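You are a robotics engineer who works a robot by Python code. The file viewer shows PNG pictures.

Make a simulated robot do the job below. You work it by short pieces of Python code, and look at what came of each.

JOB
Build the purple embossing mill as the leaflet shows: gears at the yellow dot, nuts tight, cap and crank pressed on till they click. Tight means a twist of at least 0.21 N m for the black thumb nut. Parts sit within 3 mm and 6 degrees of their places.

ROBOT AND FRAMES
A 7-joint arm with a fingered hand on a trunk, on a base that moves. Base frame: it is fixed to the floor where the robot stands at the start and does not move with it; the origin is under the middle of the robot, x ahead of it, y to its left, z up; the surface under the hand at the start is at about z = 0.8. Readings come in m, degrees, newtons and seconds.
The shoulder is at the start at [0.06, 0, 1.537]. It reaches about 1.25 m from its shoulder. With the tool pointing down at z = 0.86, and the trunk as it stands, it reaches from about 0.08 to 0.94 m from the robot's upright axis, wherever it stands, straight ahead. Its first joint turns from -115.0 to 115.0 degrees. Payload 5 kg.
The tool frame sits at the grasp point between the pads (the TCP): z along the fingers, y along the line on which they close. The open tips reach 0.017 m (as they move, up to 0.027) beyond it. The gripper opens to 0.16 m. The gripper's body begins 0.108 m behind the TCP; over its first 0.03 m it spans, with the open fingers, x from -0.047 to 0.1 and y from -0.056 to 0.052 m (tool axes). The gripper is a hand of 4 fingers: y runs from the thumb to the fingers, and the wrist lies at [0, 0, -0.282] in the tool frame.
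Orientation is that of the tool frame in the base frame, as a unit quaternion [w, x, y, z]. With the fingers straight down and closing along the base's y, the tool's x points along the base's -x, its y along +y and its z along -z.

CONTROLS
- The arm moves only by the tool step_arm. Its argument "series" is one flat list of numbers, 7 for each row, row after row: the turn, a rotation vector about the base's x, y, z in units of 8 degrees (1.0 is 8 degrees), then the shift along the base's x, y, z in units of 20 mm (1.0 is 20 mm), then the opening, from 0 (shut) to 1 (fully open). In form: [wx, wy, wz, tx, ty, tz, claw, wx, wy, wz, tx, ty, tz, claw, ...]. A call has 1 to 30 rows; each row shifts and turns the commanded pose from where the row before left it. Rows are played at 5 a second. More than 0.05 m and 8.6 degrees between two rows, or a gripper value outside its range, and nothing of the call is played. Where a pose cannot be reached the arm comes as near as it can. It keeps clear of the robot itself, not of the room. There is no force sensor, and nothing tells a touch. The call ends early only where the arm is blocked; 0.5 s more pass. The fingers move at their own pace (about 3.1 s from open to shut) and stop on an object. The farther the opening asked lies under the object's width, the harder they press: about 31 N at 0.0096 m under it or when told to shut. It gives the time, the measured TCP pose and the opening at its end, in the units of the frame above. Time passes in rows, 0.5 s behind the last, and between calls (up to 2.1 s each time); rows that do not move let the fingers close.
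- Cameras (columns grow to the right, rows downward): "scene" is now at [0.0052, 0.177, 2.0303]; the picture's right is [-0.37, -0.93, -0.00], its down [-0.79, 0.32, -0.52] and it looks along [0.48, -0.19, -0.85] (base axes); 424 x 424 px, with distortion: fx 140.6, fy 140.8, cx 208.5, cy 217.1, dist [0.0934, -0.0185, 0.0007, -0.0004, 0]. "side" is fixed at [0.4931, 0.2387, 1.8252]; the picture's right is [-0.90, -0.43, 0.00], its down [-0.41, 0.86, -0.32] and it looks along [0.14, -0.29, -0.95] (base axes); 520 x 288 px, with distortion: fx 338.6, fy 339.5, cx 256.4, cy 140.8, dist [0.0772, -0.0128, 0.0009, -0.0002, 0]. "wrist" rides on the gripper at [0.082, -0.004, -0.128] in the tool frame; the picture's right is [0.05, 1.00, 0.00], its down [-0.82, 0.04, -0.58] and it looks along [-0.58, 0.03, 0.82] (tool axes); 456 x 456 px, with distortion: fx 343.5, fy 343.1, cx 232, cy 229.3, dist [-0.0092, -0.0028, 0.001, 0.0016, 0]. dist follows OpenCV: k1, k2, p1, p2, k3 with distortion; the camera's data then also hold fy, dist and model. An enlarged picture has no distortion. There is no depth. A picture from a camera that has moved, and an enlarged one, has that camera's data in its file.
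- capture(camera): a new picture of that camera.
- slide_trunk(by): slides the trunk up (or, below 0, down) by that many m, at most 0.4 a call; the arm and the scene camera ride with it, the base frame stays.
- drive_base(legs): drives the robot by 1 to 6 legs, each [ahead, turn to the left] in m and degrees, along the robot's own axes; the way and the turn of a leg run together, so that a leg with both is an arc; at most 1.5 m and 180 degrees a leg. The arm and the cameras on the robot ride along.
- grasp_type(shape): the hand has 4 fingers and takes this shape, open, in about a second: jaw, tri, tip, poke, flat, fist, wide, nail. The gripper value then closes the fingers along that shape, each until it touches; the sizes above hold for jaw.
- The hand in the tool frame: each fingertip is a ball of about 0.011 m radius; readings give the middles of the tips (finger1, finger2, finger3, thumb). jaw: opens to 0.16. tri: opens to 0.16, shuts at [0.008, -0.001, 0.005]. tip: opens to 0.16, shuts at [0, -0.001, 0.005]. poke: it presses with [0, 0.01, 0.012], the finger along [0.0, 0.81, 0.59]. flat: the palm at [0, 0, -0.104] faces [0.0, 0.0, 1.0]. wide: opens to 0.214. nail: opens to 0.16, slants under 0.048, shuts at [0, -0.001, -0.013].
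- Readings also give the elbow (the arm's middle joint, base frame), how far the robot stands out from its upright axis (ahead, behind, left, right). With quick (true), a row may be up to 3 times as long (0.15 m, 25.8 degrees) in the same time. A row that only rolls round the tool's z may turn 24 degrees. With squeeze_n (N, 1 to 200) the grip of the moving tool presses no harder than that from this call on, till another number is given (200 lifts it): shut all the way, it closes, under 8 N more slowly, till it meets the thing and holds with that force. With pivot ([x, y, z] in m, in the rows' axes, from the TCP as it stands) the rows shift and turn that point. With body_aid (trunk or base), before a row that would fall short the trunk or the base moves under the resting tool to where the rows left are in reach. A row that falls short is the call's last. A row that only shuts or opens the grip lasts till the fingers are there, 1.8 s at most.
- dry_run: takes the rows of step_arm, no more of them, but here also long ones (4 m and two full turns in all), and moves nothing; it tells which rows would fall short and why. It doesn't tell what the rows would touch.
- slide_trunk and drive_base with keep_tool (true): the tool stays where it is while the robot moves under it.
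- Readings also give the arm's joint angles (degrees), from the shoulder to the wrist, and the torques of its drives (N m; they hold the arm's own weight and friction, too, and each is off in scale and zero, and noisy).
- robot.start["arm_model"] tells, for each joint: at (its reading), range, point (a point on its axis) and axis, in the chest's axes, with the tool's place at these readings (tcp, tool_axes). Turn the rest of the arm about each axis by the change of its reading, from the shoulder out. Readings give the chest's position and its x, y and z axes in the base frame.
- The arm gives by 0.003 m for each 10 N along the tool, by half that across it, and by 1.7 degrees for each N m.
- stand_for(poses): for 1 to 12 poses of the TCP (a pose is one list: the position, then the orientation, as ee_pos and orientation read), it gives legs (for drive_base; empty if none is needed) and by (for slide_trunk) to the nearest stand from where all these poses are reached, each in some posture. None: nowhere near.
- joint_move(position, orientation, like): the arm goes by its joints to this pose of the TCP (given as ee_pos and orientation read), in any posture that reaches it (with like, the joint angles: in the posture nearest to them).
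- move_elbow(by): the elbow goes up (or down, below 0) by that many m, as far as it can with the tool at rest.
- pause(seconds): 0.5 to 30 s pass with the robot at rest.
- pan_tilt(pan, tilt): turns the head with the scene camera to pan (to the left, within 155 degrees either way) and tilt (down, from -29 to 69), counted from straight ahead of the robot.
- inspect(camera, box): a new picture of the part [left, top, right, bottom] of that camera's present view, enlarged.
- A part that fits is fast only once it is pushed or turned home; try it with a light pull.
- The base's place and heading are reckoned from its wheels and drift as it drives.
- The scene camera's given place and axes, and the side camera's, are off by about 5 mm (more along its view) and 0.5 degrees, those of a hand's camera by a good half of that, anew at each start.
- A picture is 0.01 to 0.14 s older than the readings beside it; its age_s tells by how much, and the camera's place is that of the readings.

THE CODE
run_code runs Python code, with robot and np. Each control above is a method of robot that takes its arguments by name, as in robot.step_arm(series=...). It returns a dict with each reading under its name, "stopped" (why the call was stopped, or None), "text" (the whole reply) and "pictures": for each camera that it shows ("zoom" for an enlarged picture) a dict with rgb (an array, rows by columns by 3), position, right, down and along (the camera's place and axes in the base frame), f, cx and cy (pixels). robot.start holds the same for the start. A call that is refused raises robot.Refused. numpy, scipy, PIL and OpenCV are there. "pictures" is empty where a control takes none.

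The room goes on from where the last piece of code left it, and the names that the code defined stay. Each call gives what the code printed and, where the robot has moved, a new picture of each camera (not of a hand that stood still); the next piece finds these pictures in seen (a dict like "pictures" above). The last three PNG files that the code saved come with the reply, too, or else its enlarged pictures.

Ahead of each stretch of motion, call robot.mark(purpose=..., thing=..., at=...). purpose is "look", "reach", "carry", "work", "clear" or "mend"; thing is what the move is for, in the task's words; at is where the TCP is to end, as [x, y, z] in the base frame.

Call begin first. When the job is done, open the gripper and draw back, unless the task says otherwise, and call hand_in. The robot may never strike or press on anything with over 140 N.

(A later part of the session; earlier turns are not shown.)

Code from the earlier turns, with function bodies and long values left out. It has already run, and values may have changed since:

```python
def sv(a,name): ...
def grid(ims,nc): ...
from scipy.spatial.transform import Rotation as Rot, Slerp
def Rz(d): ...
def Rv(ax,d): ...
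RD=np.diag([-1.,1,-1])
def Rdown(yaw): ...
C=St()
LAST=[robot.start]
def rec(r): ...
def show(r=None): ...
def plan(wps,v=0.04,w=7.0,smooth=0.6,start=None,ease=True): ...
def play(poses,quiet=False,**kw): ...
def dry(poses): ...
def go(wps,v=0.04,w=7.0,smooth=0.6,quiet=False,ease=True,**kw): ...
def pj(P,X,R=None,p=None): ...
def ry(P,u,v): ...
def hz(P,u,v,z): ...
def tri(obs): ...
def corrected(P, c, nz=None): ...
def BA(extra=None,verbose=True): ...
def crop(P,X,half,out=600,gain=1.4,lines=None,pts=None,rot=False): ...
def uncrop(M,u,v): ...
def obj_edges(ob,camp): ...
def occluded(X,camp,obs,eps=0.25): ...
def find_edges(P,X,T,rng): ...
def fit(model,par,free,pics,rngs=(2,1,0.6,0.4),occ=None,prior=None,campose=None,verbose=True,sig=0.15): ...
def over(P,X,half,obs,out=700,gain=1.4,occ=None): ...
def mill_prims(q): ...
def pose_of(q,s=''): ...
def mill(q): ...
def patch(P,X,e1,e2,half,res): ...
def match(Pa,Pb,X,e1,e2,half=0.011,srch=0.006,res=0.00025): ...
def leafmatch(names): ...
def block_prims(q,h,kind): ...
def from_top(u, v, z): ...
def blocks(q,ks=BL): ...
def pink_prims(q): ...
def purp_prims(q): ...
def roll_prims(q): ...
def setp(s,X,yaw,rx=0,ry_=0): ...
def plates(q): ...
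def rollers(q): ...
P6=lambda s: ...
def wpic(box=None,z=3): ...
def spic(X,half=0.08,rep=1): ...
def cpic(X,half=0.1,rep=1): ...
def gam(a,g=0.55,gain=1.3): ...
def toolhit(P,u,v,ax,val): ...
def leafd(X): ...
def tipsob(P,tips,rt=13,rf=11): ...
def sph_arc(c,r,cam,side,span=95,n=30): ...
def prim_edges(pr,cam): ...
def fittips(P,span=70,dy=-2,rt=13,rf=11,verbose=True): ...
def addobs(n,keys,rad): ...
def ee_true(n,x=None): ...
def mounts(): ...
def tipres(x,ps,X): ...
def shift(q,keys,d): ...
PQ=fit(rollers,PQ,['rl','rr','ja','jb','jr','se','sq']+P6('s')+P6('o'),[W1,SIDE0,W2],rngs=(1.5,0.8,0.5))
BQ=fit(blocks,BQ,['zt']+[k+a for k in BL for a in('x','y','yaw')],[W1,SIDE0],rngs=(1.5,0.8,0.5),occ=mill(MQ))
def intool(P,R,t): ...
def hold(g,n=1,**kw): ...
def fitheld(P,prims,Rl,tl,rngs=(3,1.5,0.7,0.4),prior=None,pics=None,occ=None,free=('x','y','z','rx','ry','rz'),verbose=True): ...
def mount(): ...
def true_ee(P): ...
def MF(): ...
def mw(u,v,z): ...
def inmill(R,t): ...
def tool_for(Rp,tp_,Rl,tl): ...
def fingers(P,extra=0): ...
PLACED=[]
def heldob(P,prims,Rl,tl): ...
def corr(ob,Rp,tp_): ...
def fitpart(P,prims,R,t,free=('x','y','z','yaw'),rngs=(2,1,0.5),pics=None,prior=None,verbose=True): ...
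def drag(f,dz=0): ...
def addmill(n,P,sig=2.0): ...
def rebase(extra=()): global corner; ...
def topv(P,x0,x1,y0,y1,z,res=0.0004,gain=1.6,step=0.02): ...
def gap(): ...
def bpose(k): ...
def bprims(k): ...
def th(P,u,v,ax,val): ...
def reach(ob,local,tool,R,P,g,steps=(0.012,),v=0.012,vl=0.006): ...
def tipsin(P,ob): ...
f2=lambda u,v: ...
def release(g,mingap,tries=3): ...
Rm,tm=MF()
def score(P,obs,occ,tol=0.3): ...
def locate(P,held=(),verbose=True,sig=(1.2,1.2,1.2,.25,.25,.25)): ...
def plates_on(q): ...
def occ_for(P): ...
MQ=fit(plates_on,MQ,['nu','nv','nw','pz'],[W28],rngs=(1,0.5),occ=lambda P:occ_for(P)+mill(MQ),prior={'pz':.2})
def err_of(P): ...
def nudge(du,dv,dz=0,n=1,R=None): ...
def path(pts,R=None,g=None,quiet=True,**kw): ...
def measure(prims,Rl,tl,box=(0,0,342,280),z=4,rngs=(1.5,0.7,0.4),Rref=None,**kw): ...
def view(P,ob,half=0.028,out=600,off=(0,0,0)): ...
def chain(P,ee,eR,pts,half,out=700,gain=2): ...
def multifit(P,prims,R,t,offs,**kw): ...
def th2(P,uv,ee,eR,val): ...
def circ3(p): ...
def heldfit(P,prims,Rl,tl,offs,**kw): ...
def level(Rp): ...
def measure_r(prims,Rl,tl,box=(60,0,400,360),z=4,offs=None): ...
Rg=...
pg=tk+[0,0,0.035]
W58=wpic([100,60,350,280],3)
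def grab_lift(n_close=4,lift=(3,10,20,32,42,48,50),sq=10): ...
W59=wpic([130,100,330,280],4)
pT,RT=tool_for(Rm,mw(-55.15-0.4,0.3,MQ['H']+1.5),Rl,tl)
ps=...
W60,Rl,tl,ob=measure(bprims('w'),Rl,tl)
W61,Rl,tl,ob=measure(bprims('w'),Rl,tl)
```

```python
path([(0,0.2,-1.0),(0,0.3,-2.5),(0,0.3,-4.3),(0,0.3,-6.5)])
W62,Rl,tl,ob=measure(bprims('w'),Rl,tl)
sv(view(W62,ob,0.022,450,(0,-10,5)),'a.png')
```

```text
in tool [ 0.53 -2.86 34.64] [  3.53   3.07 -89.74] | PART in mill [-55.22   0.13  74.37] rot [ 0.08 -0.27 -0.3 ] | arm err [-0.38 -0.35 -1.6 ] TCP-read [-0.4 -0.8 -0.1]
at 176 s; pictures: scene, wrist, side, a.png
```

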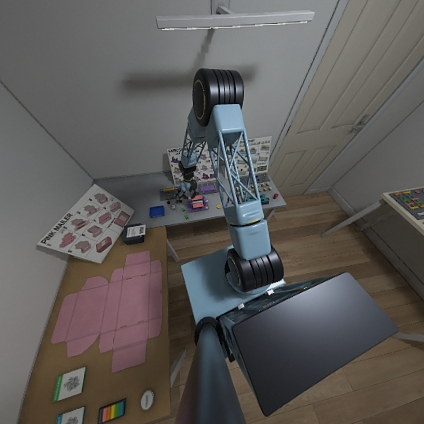

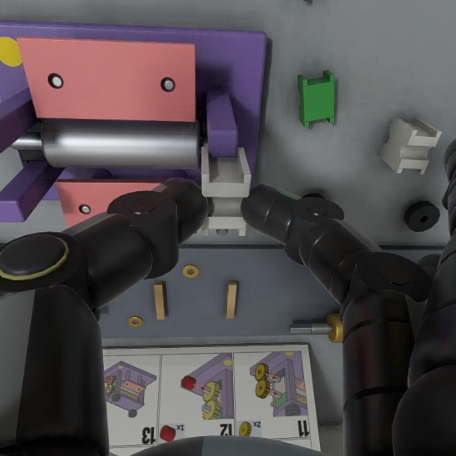

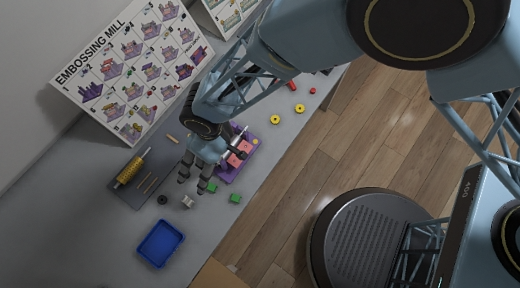

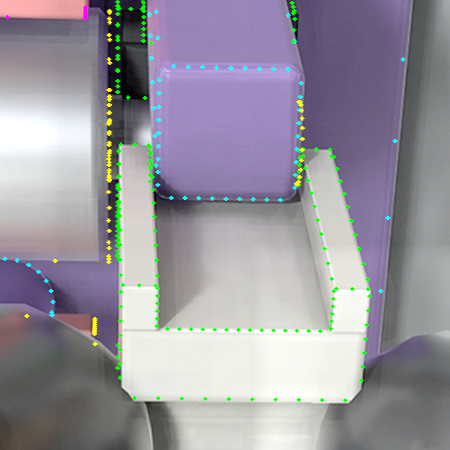

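```python
def slide_down(z_now,z_to,du=0,dv=0):
    d=(z_now-z_to)/1000
    go([(C.p+Rm@[du/1000,dv/1000,-min(0.01,d/3)],None,0,0.006),(C.p+Rm@[du/1000,dv/1000,-d+min(0.008,d/3)],None,0,0.012),(C.p+Rm@[du/1000,dv/1000,-d],None,0,0.004)],quiet=True)
slide_down(74.37,33.2)
P=wpic([0,0,342,280],4);h=heldob(P,bprims('w'),Rl,tl);locate(P,h);z=inmill(*heldob(P,bprims('w'),Rl,tl)[0][:2])[0];print(z,gap(),LAST[0]['joint torques'])
assert 31<z[2]<35.5 and gap()<17
robot.mark(purpose='clear',thing='first white block',at=[float(x) for x in C.p+[0,0,0.07]])
assert release(0.20,27)
p0=C.p.copy()
go([(p0+[0,0,0.018],None,0.2,0.012),(p0+[0,0,0.06],None,0.2,0.025)],quiet=True)
W63=wpic([0,0,342,228],4);locate(W63)
def fitplaced(P,prims,R,t,free=('x','y','z','yaw'),rngs=(1.5,0.8,0.5),prior=None):
    q=dict(x=t[0]*1000,y=t[1]*1000,z=t[2]*1000,yaw=0,rx=0,ry=0)
    m=lambda q:[(Rz(q['yaw'])@R@Rot.from_rotvec([q['rx'],q['ry'],0],degrees=True).as_matrix(),np.array([q['x'],q['y'],q['z']])/1000,prims)]
    q=fit(m,q,list(free),[P],rngs=rngs,occ=(fingers(P,0) if P.cam=='wrist' else [])+mill(MQ)+PLACED,prior=prior,verbose=False);o=m(q);t_,r_=inmill(*o[0][:2]);print('placed at',np.round(t_,2),np.round(r_,2));return o
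ob=fitplaced(W63,bprims('w'),Rm,mw(-55.15,0,32.4));PLACED.append((Rm,mw(-55.15,0,32.4),bprims('w')))
a=gam(over(W63,mw(-55,0,55),0.035,ob+mill(MQ),500,1.2,occ=fingers(W63)),0.9)
Rk,tk=bpose('w1');Rg=Rdown(BQ['w1yaw']+90);Rg=Rv(Rg[:,0],3)@Rg;assert (Rg@[0,1,0])[2]>0
pg=tk+[0,0,0.035]
robot.mark(purpose='reach',thing='second white block',at=[float(x) for x in pg])
go([(p0+[0.008,0.05,0.065],None,0.2),(pg+[0,-0.01,0.075],Rg,0.2),(pg+[0,0,0.026],Rg,0.20,0.015)],v=0.035)
W64=wpic([100,60,350,280],3)
ob=fitpart(W64,bprims('w'),Rk,tk,rngs=(3,1.5,0.5));tipsin(W64,ob)
sv(grid([a,gam(over(W64,tk+[0,0,0.02],0.045,ob,500,1.1),0.9)],2),'a.png')
```

```text
locate scores [352, 352, 349] TCP-read [-1.02 -0.07 -1.15] rot [-0.13  0.26  0.05]
[-55.12589623  -0.17584595  32.57557289] 13.0 [1.07, -40.96, 2.56, -8.58, 0.16, -0.32, 0.19]
locate scores [627, 627, 627] TCP-read [-1.13  0.3  -0.23] rot [ 0.19 -0.02  0.13]
placed at [-55.53   0.04  32.65] [ 0.   0.  -0.1]
Traceback (most recent call last):
  File "code95", line 19, in <module>
    Rk,tk=bpose('w1');Rg=Rdown(BQ['w1yaw']+90);Rg=Rv(Rg[:,0],3)@Rg;assert (Rg@[0,1,0])[2]>0
                                                                          ^^^^^^^^^^^^^^^^^
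AssertionError
at 181 s; pictures: scene, wrist, side, 962_zoom.png, 963_zoom.png, 964_zoom.png
```

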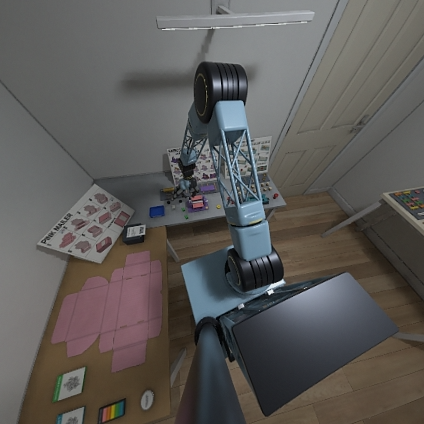

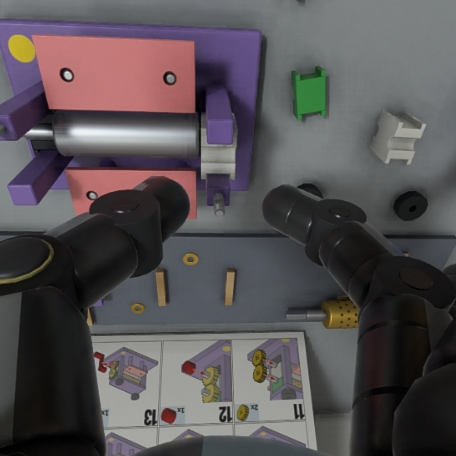

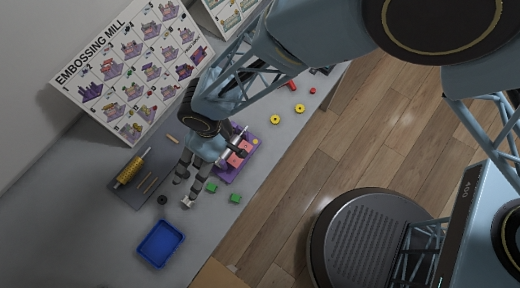

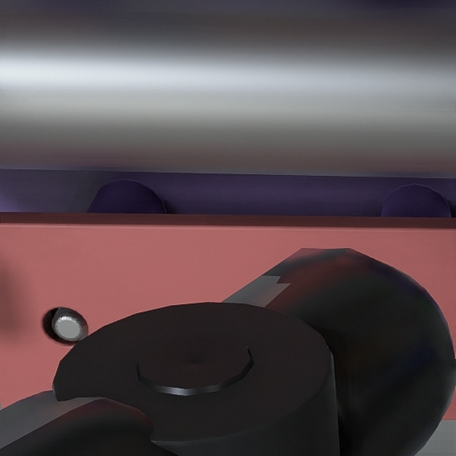

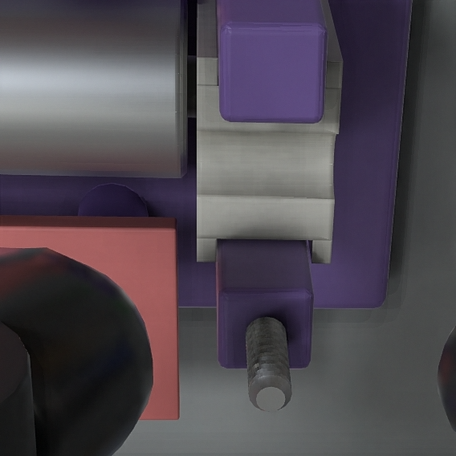

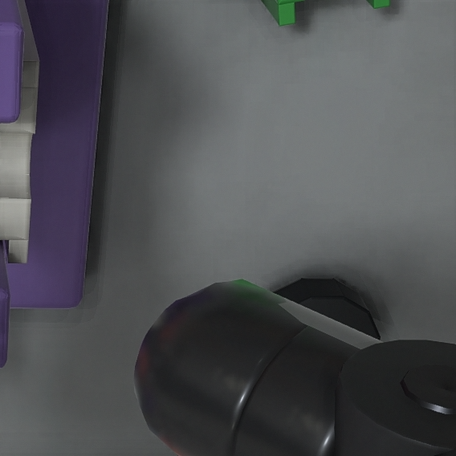

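```python
Rk,tk=bpose('w1');Rg=Rdown(BQ['w1yaw']+90);Rg=Rv(Rg[:,0],-4.5)@Rg;assert (Rg@[0,1,0])[2]>0
pg=tk+[0,0,0.035]
robot.mark(purpose='reach',thing='second white block',at=[float(x) for x in pg])
go([(p0+[0.008,0.05,0.065],None,0.2),(pg+[0,-0.01,0.075],Rg,0.2),(pg+[0,0,0.026],Rg,0.20,0.015)],v=0.035)
W64=wpic([100,60,350,280],3)
ob=fitpart(W64,bprims('w'),Rk,tk,rngs=(3,1.5,0.5));tipsin(W64,ob)
sv(gam(over(W64,tk+[0,0,0.02],0.045,ob,400,1.1),0.9),'a.png')
```

```text
t 183.2 stop None pos [0.7417, 0.1936, 0.858] err mm [-0.   0.4 -1.3] rot err [-0.01  0.01 -0.53] grip 0.0309
 tips [[0.0293, 0.1237, -0.0133], [-0.0001, 0.0264, 0.0066], [-0.0302, 0.125, -0.0149], [0.0006, -0.0286, 0.0056]] 
 q [-8.1, 57.3, 8.6, 94.9, -7.2, 26.5, -59.1] tau [0.87, -43.62, 3.17, -9.7, -0.04, -0.22, 0.36] chest z 1.2877
x=742.37(0.10) y=191.85(0.02) z=799.80(0.18) yaw=-0.01(0.06)
  wrist n=206 med=0.05mm
tips in part frame [array([-27.1,  -1.4,  53.7]), array([27.8, -2.6, 50.5])]
at 183 s; pictures: scene, wrist, side, a.png
```

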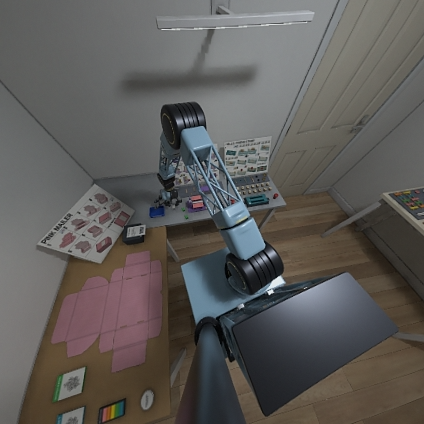

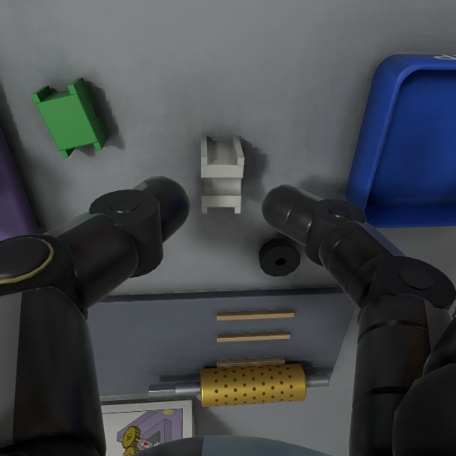

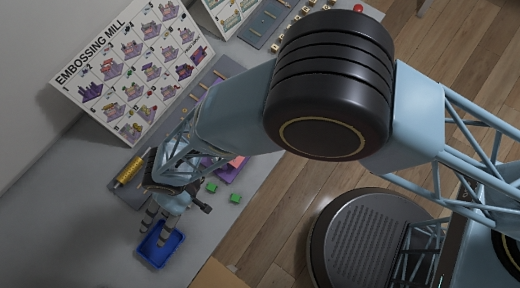

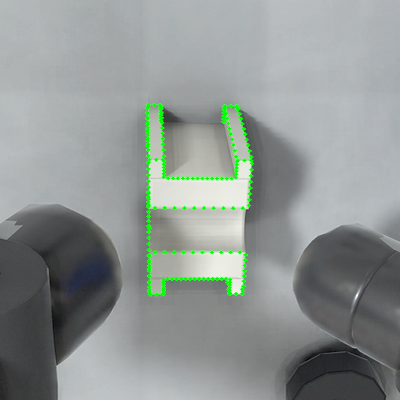

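```python
p=reach(ob,[0,0,30.5],[0,-0.6,5.0],Rg,W64,0.20)
Rl=Rg.T@ob[0][0]; tl=np.array([0,-0.6,5.0])-Rl@[0,0,30.5]
robot.mark(purpose='carry',thing='white block',at=[float(x) for x in mw(55,0,100)])
grab_lift()
print(gap())
W65=wpic([60,40,400,380],3)
Rl,tl,obh=fitheld(W65,bprims('w'),Rl,tl)
sv(view(W65,obh),'a.png') if False else None
```

```text
t 184.3 stop None pos [0.7451, 0.1929, 0.8363] err mm [ 1.7  0.1 -0.2] rot err [-0.01  0.01 -0.53] grip 0.0309
 tips [[0.0293, 0.1237, -0.0133], [-0.0001, 0.0264, 0.0066], [-0.0302, 0.125, -0.0149], [0.0006, -0.0286, 0.0056]] 
 q [-8.2, 59.6, 8.4, 93.5, -7.5, 25.5, -59.1] tau [0.74, -43.79, 3.04, -8.85, 0.18, -0.17, 0.25] chest z 1.2877
t 187.6 stop None pos [0.7438, 0.1931, 0.8867] err mm [0.4 0.3 0.2] rot err [-0.02 -0.1  -0.53] grip 0.0151
 tips [[0.0301, 0.0974, 0.0033], [-0.0002, 0.0181, 0.0057], [-0.0296, 0.0989, 0.0025], [-0.0003, -0.0202, 0.0044]] 
 q [-7.6, 54.8, 9.2, 95.4, -7.4, 28.4, -58.9] tau [0.92, -42.67, 2.7, -10.77, 0.16, 0.04, 0.1] chest z 1.2877
14.299999999999997
x=0.13(0.16) y=-1.75(0.04) z=35.72(0.18) rx=0.48(0.09) ry=-0.56(0.18) rz=0.90(0.08)
  wrist n=169 med=0.06mm
  in tool: t [ 0.13 -1.75 35.72] rot [  4.31   3.49 -89.  ]
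at 188 s; pictures: scene, wrist, side, 980_zoom.png, 981_zoom.png, 982_zoom.png
```

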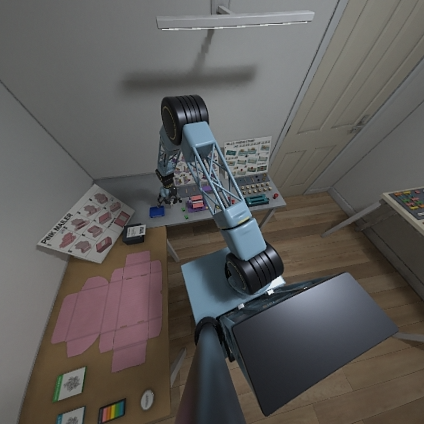

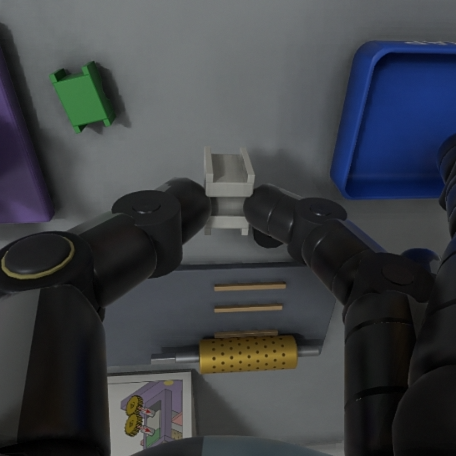

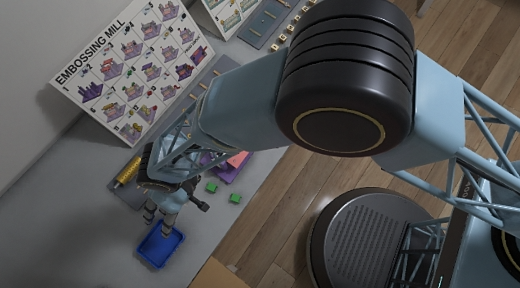

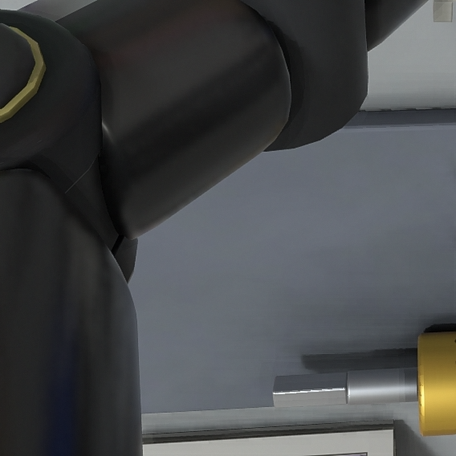

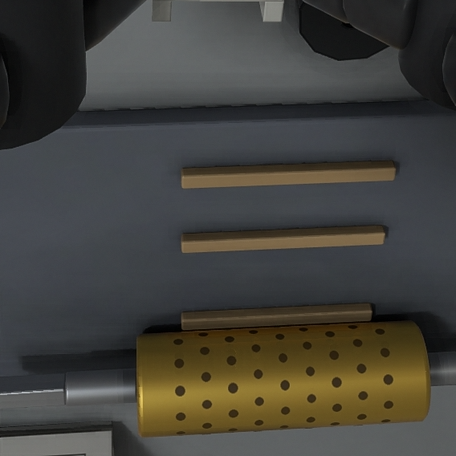

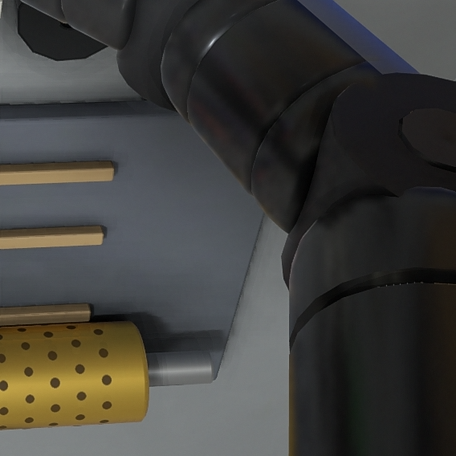

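```python
sv(view(W65,obh),'a.png')
H=MQ['H'] if 'H' in MQ else 79.76
print(H, Rg.T@Rl.T if False else '')
pT,RT=tool_for(Rm@Rz(180),mw(55.15+1.0,-1.8,H+10),Rl,tl)
print(pT, Rot.from_matrix(RT@Rdown(-190).T).as_rotvec(degrees=True))
print([ (np.round(inmill(o[0],o[1])[0],1)) for o in PLACED])
```

```text
79.76220963038354 
[ 0.68904268 -0.05380822  0.9376029 ] [-4.97443231  0.38298114  1.18225337]
[array([-0. , 38.1, 47.1]), array([  0.7, -38.4,  47.1]), array([-55.1,  -0. ,  16.3]), array([55.1, -0. , 16.3]), array([ 0.2, -0.5, 32.6]), array([-55.1,   0. ,  32.4])]
at 188 s; pictures: a.png
```

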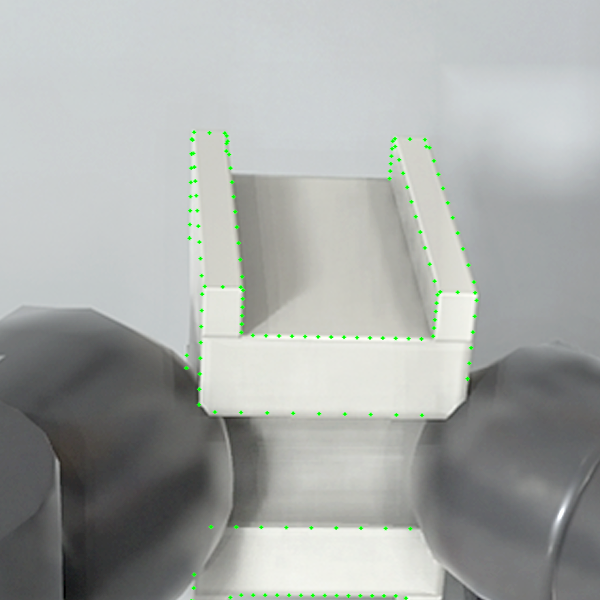

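```python
robot.mark(purpose='carry',thing='white block',at=[float(x) for x in pT])
ps=plan([(np.array([0.735,0.16,0.945]),Rdown(-30),0),(np.array([0.712,0.05,0.962]),Rdown(-110),0),(pT+[0,0,0.02],RT,0),(pT,RT,0,0.012)],v=0.04,w=8)
dry(ps)
play(ps)
P,Rl,tl,obh=measure(bprims('w'),Rl,tl,Rref=Rz(180))
sv(view(P,obh,0.035),'a.png')
```

```text
26 rows: every row is in reach
t 193.3 stop None pos [0.6896, -0.053, 0.937] err mm [ 0.6  0.8 -0.6] rot err [-0.17  0.07  0.09] grip 0.0151
 tips [[0.0301, 0.0974, 0.0033], [-0.0002, 0.0181, 0.0057], [-0.0296, 0.0989, 0.0025], [-0.0006, -0.0189, 0.0042]] 
 q [-24.9, 52.0, -36.2, 107.8, 42.9, 34.7, 61.8] tau [0.8, -37.68, -8.65, -9.11, -0.2, -0.11, 0.18] chest z 1.287
in tool [ 0.59 -1.83 35.55] [  3.75   4.63 -88.86] | PART in mill [55.37  0.33 88.46] rot [0.62 0.39 0.05] | arm err [-0.66  1.96 -1.47] TCP-read [ 1.5 -0.5 -0.9]
at 193 s; pictures: scene, wrist, side, a.png
```

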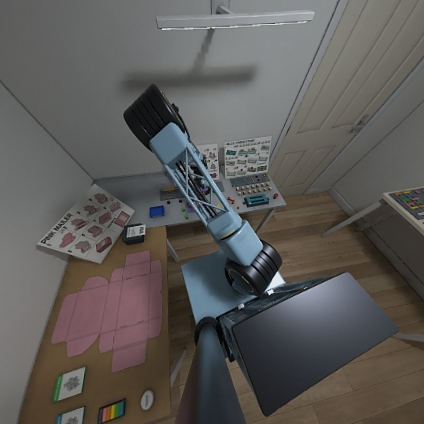

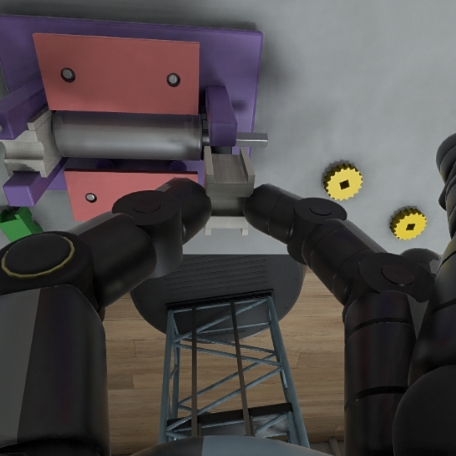

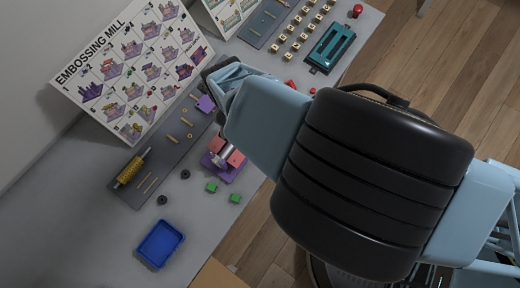

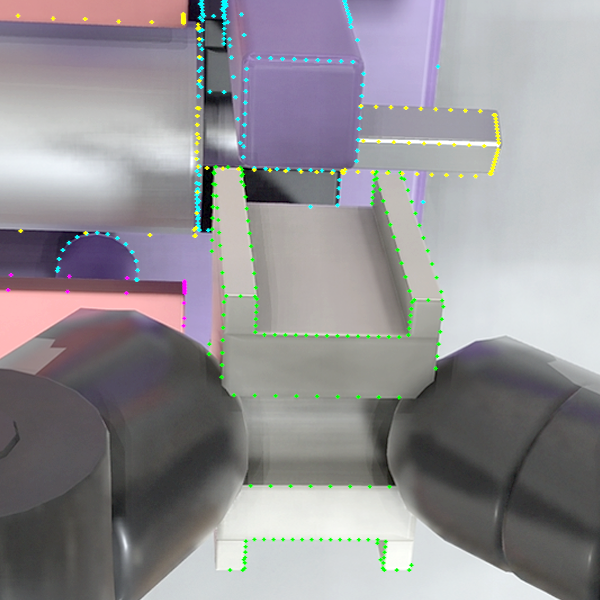

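```python
path([(0,0,-3),(-0.1,-0.1,-6),(-0.1,-0.1,-7.2)])
P,Rl,tl,obh=measure(bprims('w'),Rl,tl,Rref=Rz(180))
sv(view(P,obh,0.03),'a.png')
```

```text
in tool [ 0.51 -1.84 35.61] [  3.81   4.59 -88.81] | PART in mill [54.99 -0.01 81.13] rot [0.66 0.38 0.07] | arm err [-0.96  1.73 -1.54] TCP-read [ 1.2 -0.2 -1.4]
at 194 s; pictures: scene, wrist, side, a.png
```

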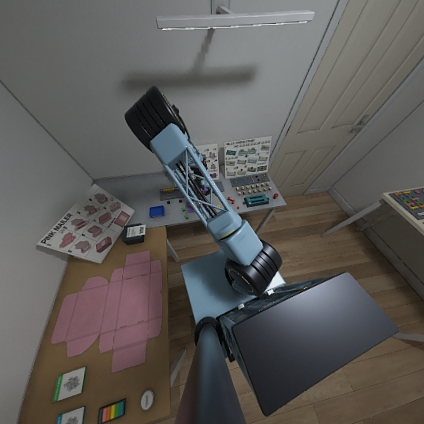

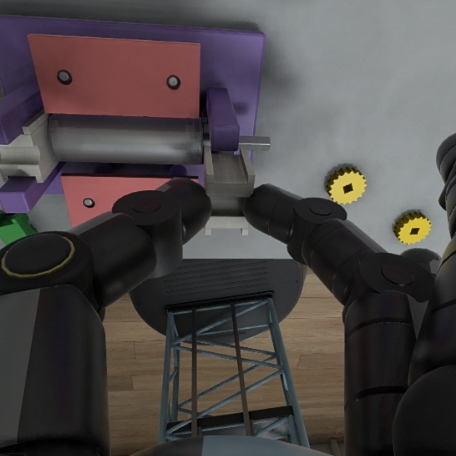

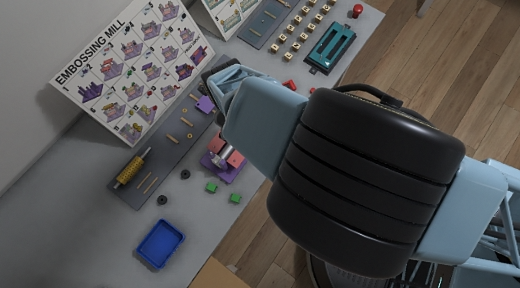

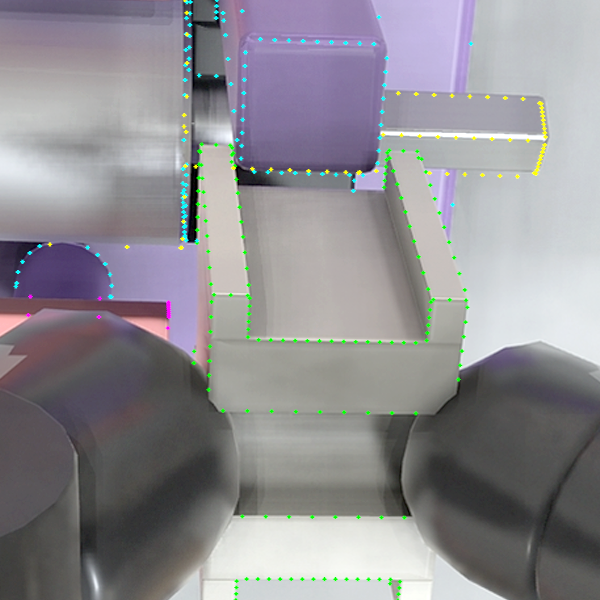

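```python
path([(0,0,-2),(0,0,-4),(0,0,-6)])
P,Rl,tl,obh=measure(bprims('w'),Rl,tl,Rref=Rz(180))
sv(view(P,obh,0.03),'a.png')
```

```text
in tool [ 0.4  -1.88 35.7 ] [  3.97   4.58 -88.74] | PART in mill [54.96 -0.06 75.9 ] rot [ 0.6   0.48 -0.03] | arm err [-0.96  1.77 -0.68] TCP-read [ 0.9 -0.2 -1.1]
at 195 s; pictures: scene, wrist, side, a.png
```

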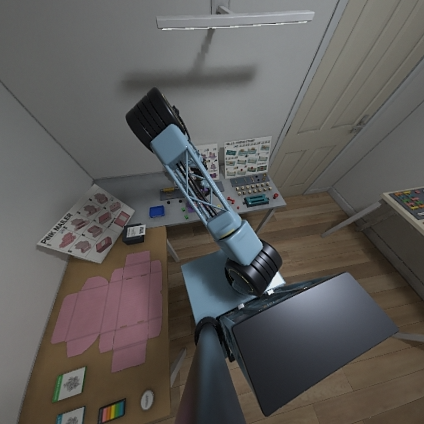

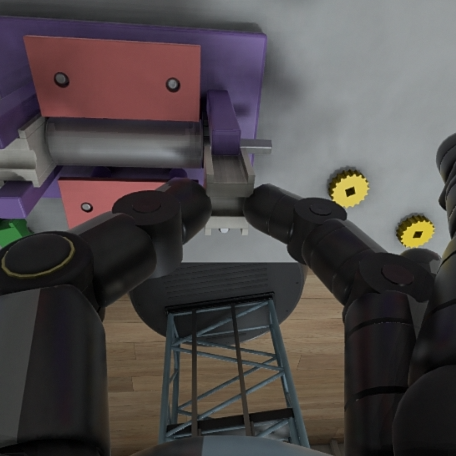

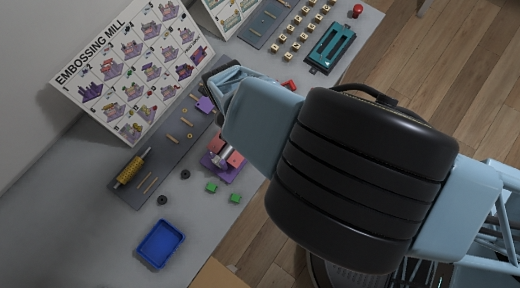

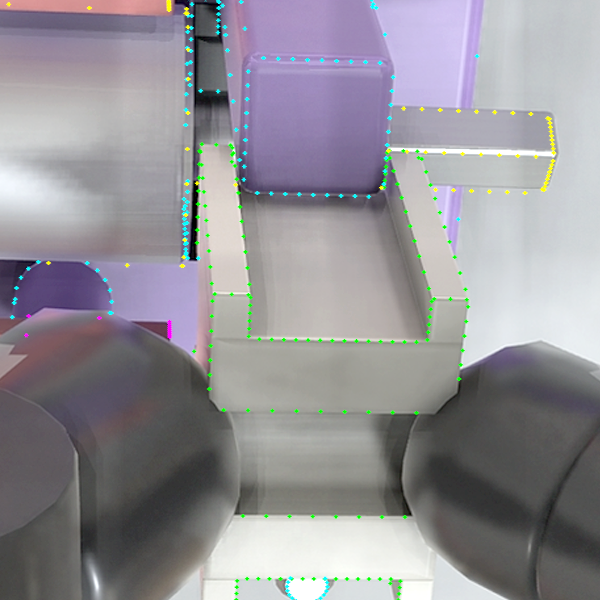

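```python
slide_down(75.9,33.2,du=0.5)
P,Rl,tl,obh=measure(bprims('w'),Rl,tl,Rref=Rz(180))
sv(view(P,obh,0.04),'a.png')
```

```text
in tool [ 0.19 -1.63 36.21] [  3.4    4.36 -89.09] | PART in mill [55.51 -0.45 31.96] rot [ 0.73 -0.07 -0.3 ] | arm err [-1.23  1.64 -1.42] TCP-read [ 1.1  0.6 -1.5]
at 197 s; pictures: scene, wrist, side, a.png
```

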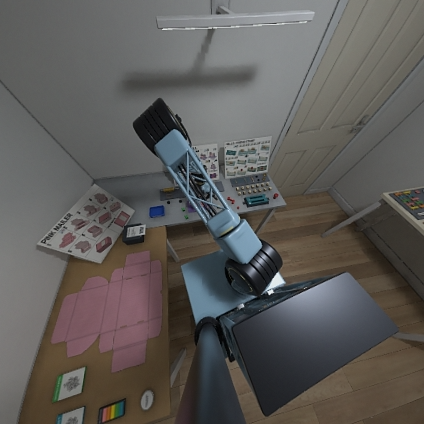

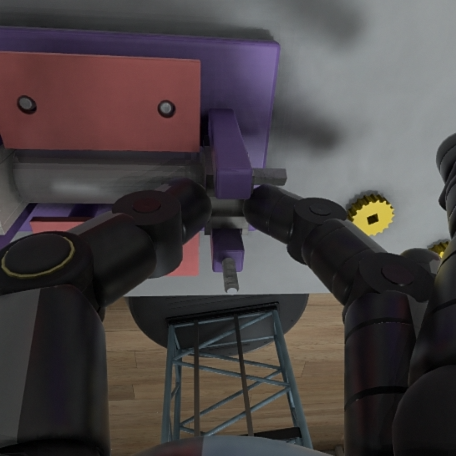

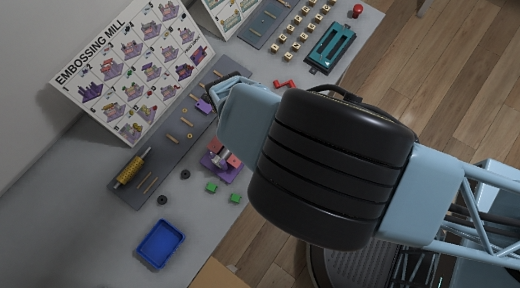

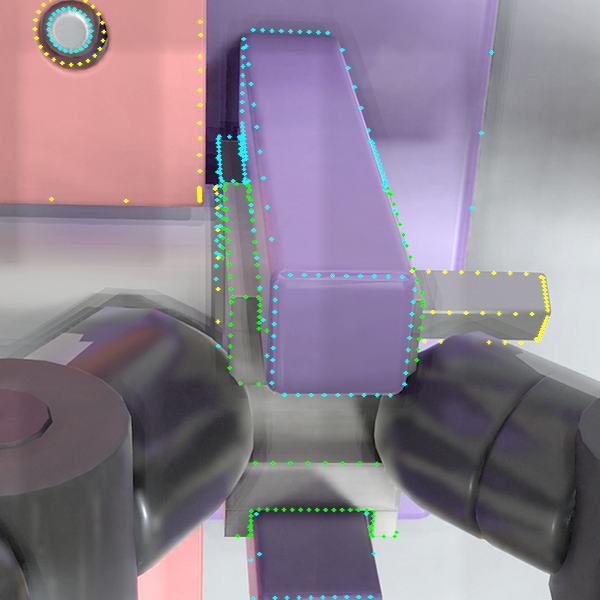

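```python
import linecache
ks=[k for k in linecache.cache.keys() if not k.startswith('/usr')]
print(ks[-40:])
print(plan.__code__.co_filename, measure_r.__code__.co_filename)
```

```text
['code67', 'code68', 'code69', 'code70', 'code71', 'code72', 'code73', 'code74', 'code75', 'code76', 'code77', 'code78', 'code79', 'code80', 'code81', 'code82', 'code83', 'code84', 'code85', 'code86', 'code87', 'code88', 'code89', 'code90', 'code91', 'code92', 'code93', 'code94', 'code95', 'code96', 'code97', 'code98', 'code99', 'code100', 'code101', 'code102', 'code103', 'code104', 'code105', 'code106']
code12 code85
at 197 s; pictures: none, as the robot has not moved
```

```python
robot.mark(purpose='clear',thing='white block',at=[float(x) for x in C.p+[0,0,0.06]])
release(0.20,27)
go([(C.p+[0,0,0.02],None,0.2,0.012),(C.p+[0,0,0.062],None,0.25,0.025)])
W66=wpic([0,40,342,300],4);locate(W66)
o=fitplaced(W66,bprims('w'),Rm,mw(55.15,0,32.4))
sv(view(W66,o,0.04,600,(0,0,20)),'a.png')
```

```text
t 200.4 stop None pos [0.69, -0.0536, 0.9431] err mm [ 1.2  0.6 -0.6] rot err [ 0.08  0.25 -0.49] grip 0.0391
 tips [[0.0304, 0.1252, -0.0149], [0.0004, 0.0313, 0.0074], [-0.0302, 0.1254, -0.0152], [-0.0002, -0.0335, 0.0038]] 
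 q [-25.3, 51.7, -36.9, 107.8, 43.0, 35.2, 62.1] tau [0.28, -36.85, -9.89, -8.5, -0.14, -0.06, 0.25] chest z 1.2873
locate scores [584, 584, 582] TCP-read [ 1.28 -0.6  -1.19] rot [0.11 0.03 0.19]
placed at [55.54 -0.68 31.48] [-0.  -0.   0.2]
at 200 s; pictures: scene, wrist, side, a.png
```

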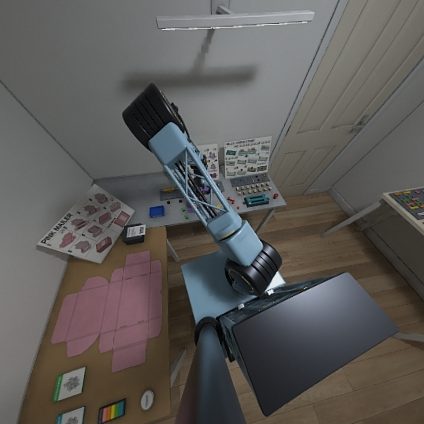

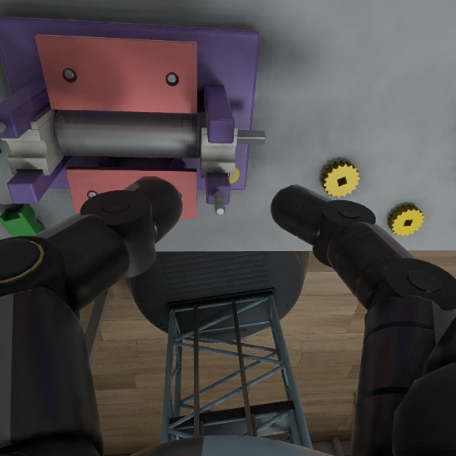

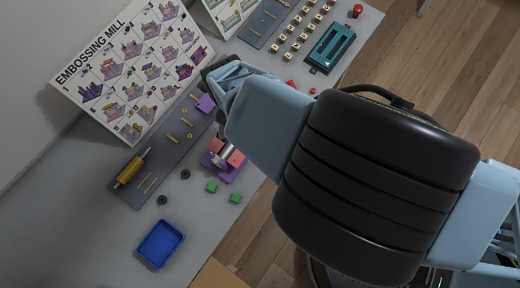

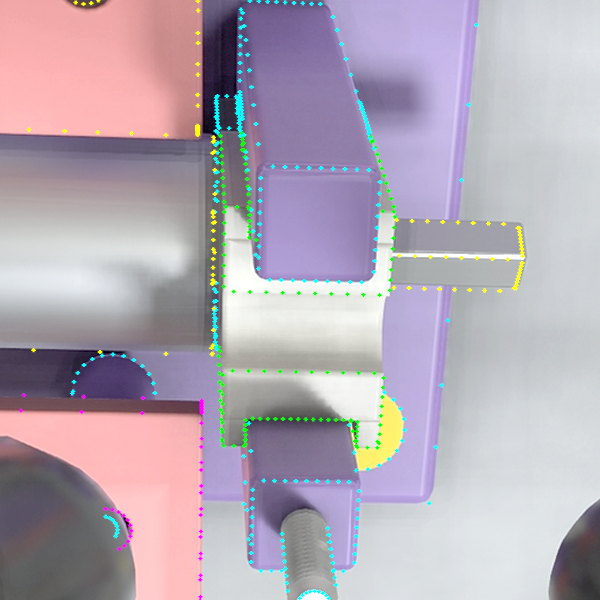

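```python
PLACED.append((Rm,mw(55.4,-0.3,32.4),bprims('w')))
Ro,to=pose_of(PQ,'o')[:2] if isinstance(pose_of(PQ,'o'),tuple) else pose_of(PQ,'o')[0][:2]
print(to,np.degrees(np.arctan2(Ro[1,0],Ro[0,0])))
Ry=Rz(np.degrees(np.arctan2(Ro[1,0],Ro[0,0])));Rg=Rv(Ry[:,0],2.5)@Ry@RD
pg=to+[0,0,0.005]
robot.mark(purpose='reach',thing='gold roller',at=[float(x) for x in pg])
rec(robot.grasp_type(shape='jaw'));C.g=1
ps=plan([(np.array([0.72,0.0,0.965]),Rdown(-170),0.85),(pg+[-0.05,-0.01,0.11],Rg,0.3),(pg+[0,0,0.06],Rg,0.26,0.02),(pg+[0,0,0.035],Rg,0.26,0.01)],v=0.03,w=7)
dry(ps)
print(min(leafd(p+R@np.array([x,0.02+0.08*g+0.04,z])) for p,R,g in ps for x in(-0.043,0.043) for z in(0.017,-0.05)))
play(ps)
W67=wpic([60,0,400,330],3)
res=[]
for du in(-2,0,2):
    for rx in(-30,0,30):
        o=fitpart(W67,roll_prims(PQ),Ry@Rv([1,0,0],rx),to+Ry@np.array([du,0,1])/1000,free=('x','y','z','yaw','rx'),rngs=(2,1,0.5),prior={'z':0.4},verbose=False);res.append((score(W67,o,fingers(W67,1)),o))
res.sort(key=lambda a:-a[0]);ob=res[0][1];print([round(a[0]) for a in res])
print(Ry.T@(ob[0][1]-to)*1000,Rot.from_matrix(Ry.T@ob[0][0]).as_rotvec(degrees=True))
sv(gam(over(W67,ob[0][1],0.09,ob,800),0.9),'a.png')
```

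```text
[0.94210676 0.18527852 0.82103996] -100.56847068845894
21 rows: every row is in reach
-0.005775746908848004
t 205.7 stop None pos [0.9418, 0.1859, 0.861] err mm [-0.3  0.6 -0. ] rot err [-0.33  0.01 -0.15] grip 0.0416
 tips [[0.0298, 0.0313, 0.0063], [-0.0006, 0.0317, 0.0061], [-0.0302, 0.0309, 0.0063], [-0.0002, -0.0332, 0.004]] 
 q [-19.6, 75.6, -17.4, 51.7, 19.6, 52.8, 14.4] tau [0.18, -52.75, -4.03, -14.06, 0.03, -0.06, 0.19] chest z 1.2875
[130, 130, 130, 117, 116, 103, 76, 76, 65]
[2.90348524 0.8622809  0.53171265] [3.37012459 0.00267142 0.09080789]
at 206 s; pictures: scene, wrist, side, a.png
```

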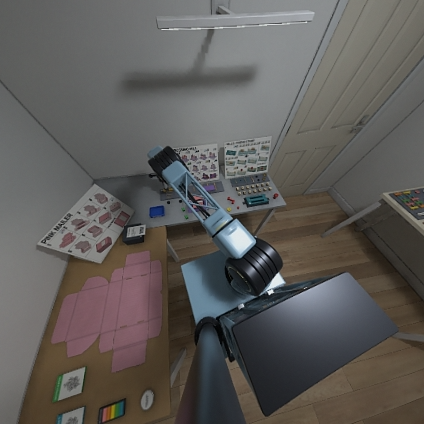

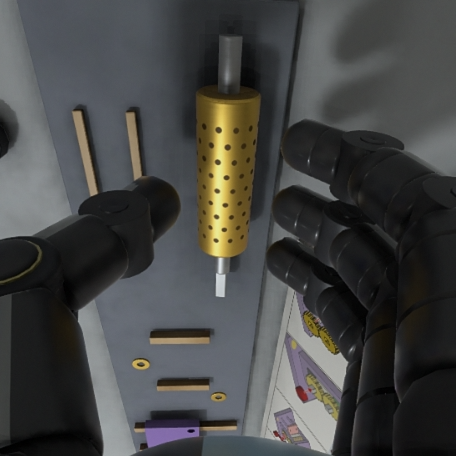

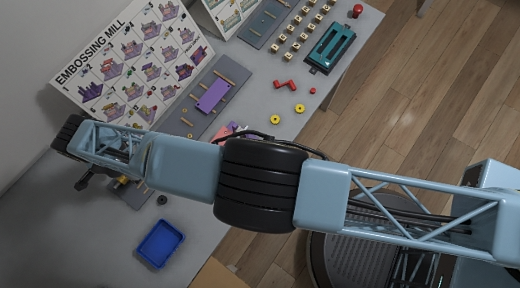

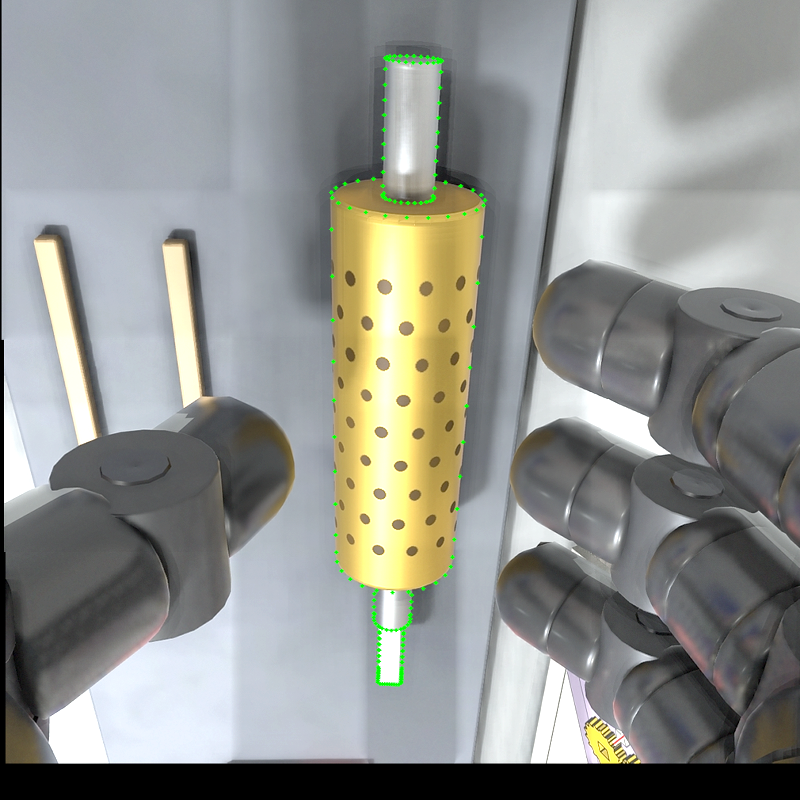

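```python
Ry=Rz(np.degrees(np.arctan2(ob[0][0][1,0],ob[0][0][0,0])));roll_o=3.4
Rg=Rv(Ry[:,0],2.7)@Ry@RD
ob0=[(Ry,ob[0][1],ob[0][2])]
reach(ob0,[1,-0.6,0.0],[0,0.5,4.7],Rg,W67,0.24)
W68=wpic([100,0,400,330],3)
ob=multifit(W68,roll_prims(PQ),*ob[0][:2],[(a,0,b) for a in(-1.5,0,1.5) for b in(-1,1)],rngs=(1.2,0.7,0.4),free=('x','y','z','yaw'),prior={'z':0.5});tipsin(W68,[(Ry,ob[0][1])])
print(ob[0][1])
sv(gam(over(W68,ob[0][1],0.09,ob,700),0.9),'a.png')
```

```text
t 207.1 stop None pos [0.9413, 0.183, 0.8285] err mm [0.2 0.6 0.7] rot err [-0.3   0.2  -0.24] grip 0.0397
 tips [[0.0298, 0.0302, 0.0062], [0.0005, 0.0301, 0.0065], [-0.0298, 0.0306, 0.0054], [0.0, -0.0321, 0.0047]] 
 q [-19.0, 78.4, -16.9, 50.0, 19.6, 51.6, 14.4] tau [0.23, -50.77, -2.89, -13.7, 0.15, -0.41, 0.33] chest z 1.2876
scores [114, 114, 97, 94, 69, 63] shift [-1.05 -1.02 -0.31]
tips in part frame [array([ 0.9, 29.8,  1.1]), array([  0.9, -32.4,   0.2])]
[0.9416328  0.1834773  0.82120463]
at 207 s; pictures: scene, wrist, side, a.png
```

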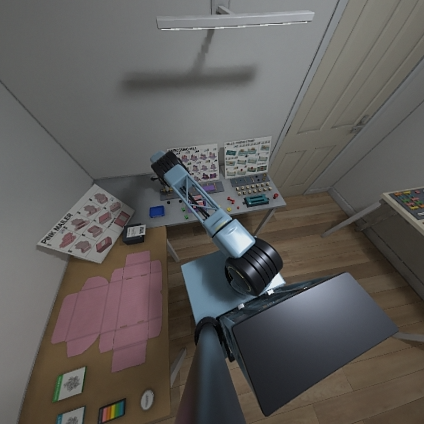

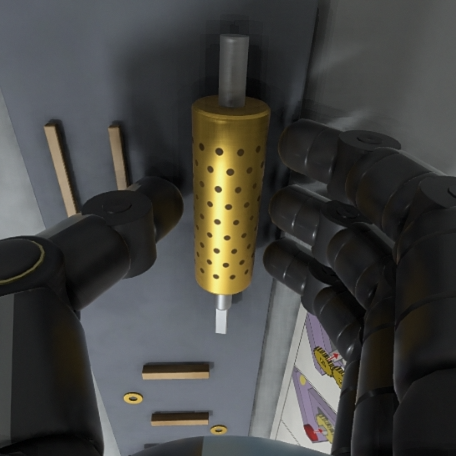

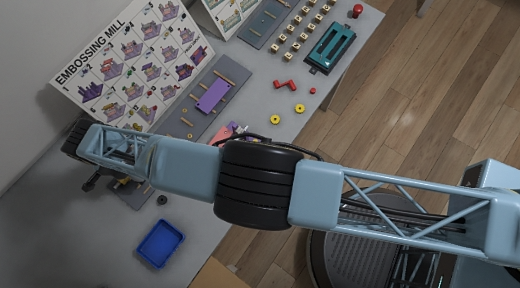

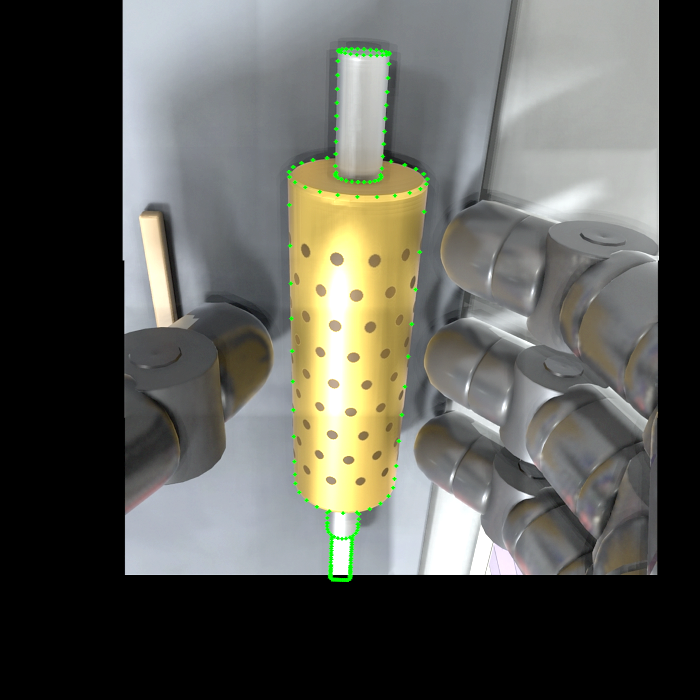

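```python
p1=C.p+Ry@[0,0.0002,-0.0008];R1=C.R
play([(p1,R1,0.21),(p1,R1,0.0)],squeeze_n=14,quiet=True)
if LAST[0]['grip_width']>0.029: hold(0.0,1)
robot.mark(purpose='carry',thing='gold roller',at=[0.70,0.0,0.88])
go([(C.p+[0,0,0.005],None,0,0.003),(C.p+[0,0,0.014],None,0,0.005)])
W69=wpic([100,0,400,360],3)
Rl=C.R.T@Ry@Rv([1,0,0],3);tl=np.array([1,0,6.5])
Rl,tl,ob=heldfit(W69,roll_prims(PQ),Rl,tl,[(a,c,b) for a in(-1,1) for b in(-2,0,2) for c in(-1.5,1.5)],rngs=(1.5,0.7,0.4),free=('x','y','z','yaw','rx','ry'),prior={'rx':4});tipsin(W69,[(Ry,ob[0][1])])
print(tl,inmill(*ob[0][:2])[1],ob[0][1])
sv(gam(over(W69,ob[0][1],0.09,ob,700),0.9),'a.png')
```

```text
t 208.6 stop None pos [0.9419, 0.184, 0.8254] err mm [ 0.6  1.7 -1.6] rot err [-0.19  0.44 -0.33] grip 0.0301
 tips [[0.0296, 0.0237, 0.0055], [-0.0002, 0.0238, 0.0058], [-0.0306, 0.0244, 0.0061], [-0.0003, -0.0242, 0.0032]] 
 q [-19.0, 78.5, -16.9, 49.8, 19.6, 51.7, 14.4] tau [0.91, -49.81, -3.5, -13.68, -0.17, -0.32, 0.34] chest z 1.2875
t 210.8 stop None pos [0.9416, 0.1816, 0.8425] err mm [ 0.3 -0.7  1.5] rot err [-0.21  0.28 -0.33] grip 0.0265
 tips [[0.0299, 0.0242, 0.006], [-0.0002, 0.0238, 0.0058], [-0.0306, 0.0244, 0.0061], [-0.0003, -0.0242, 0.0032]] 
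 q [-19.1, 77.0, -16.9, 51.1, 19.4, 51.8, 14.3] tau [1.64, -57.3, -4.43, -16.58, 0.05, -0.1, 0.25] chest z 1.2875
scores [123, 123, 106, 105, 102, 92, 80, 80, 76, 71, 70, 66] shift [ 0.37  0.71 -0.2 ]
tips in part frame [array([ 0.9, 23. ,  1.9]), array([  0.8, -25. ,   2.4])]
[0.63267303 0.71002467 6.69437847] [ 2.98801907 -0.46598461 -0.77865949] [0.94190165 0.18083151 0.83467659]
at 211 s; pictures: scene, wrist, side, a.png
```

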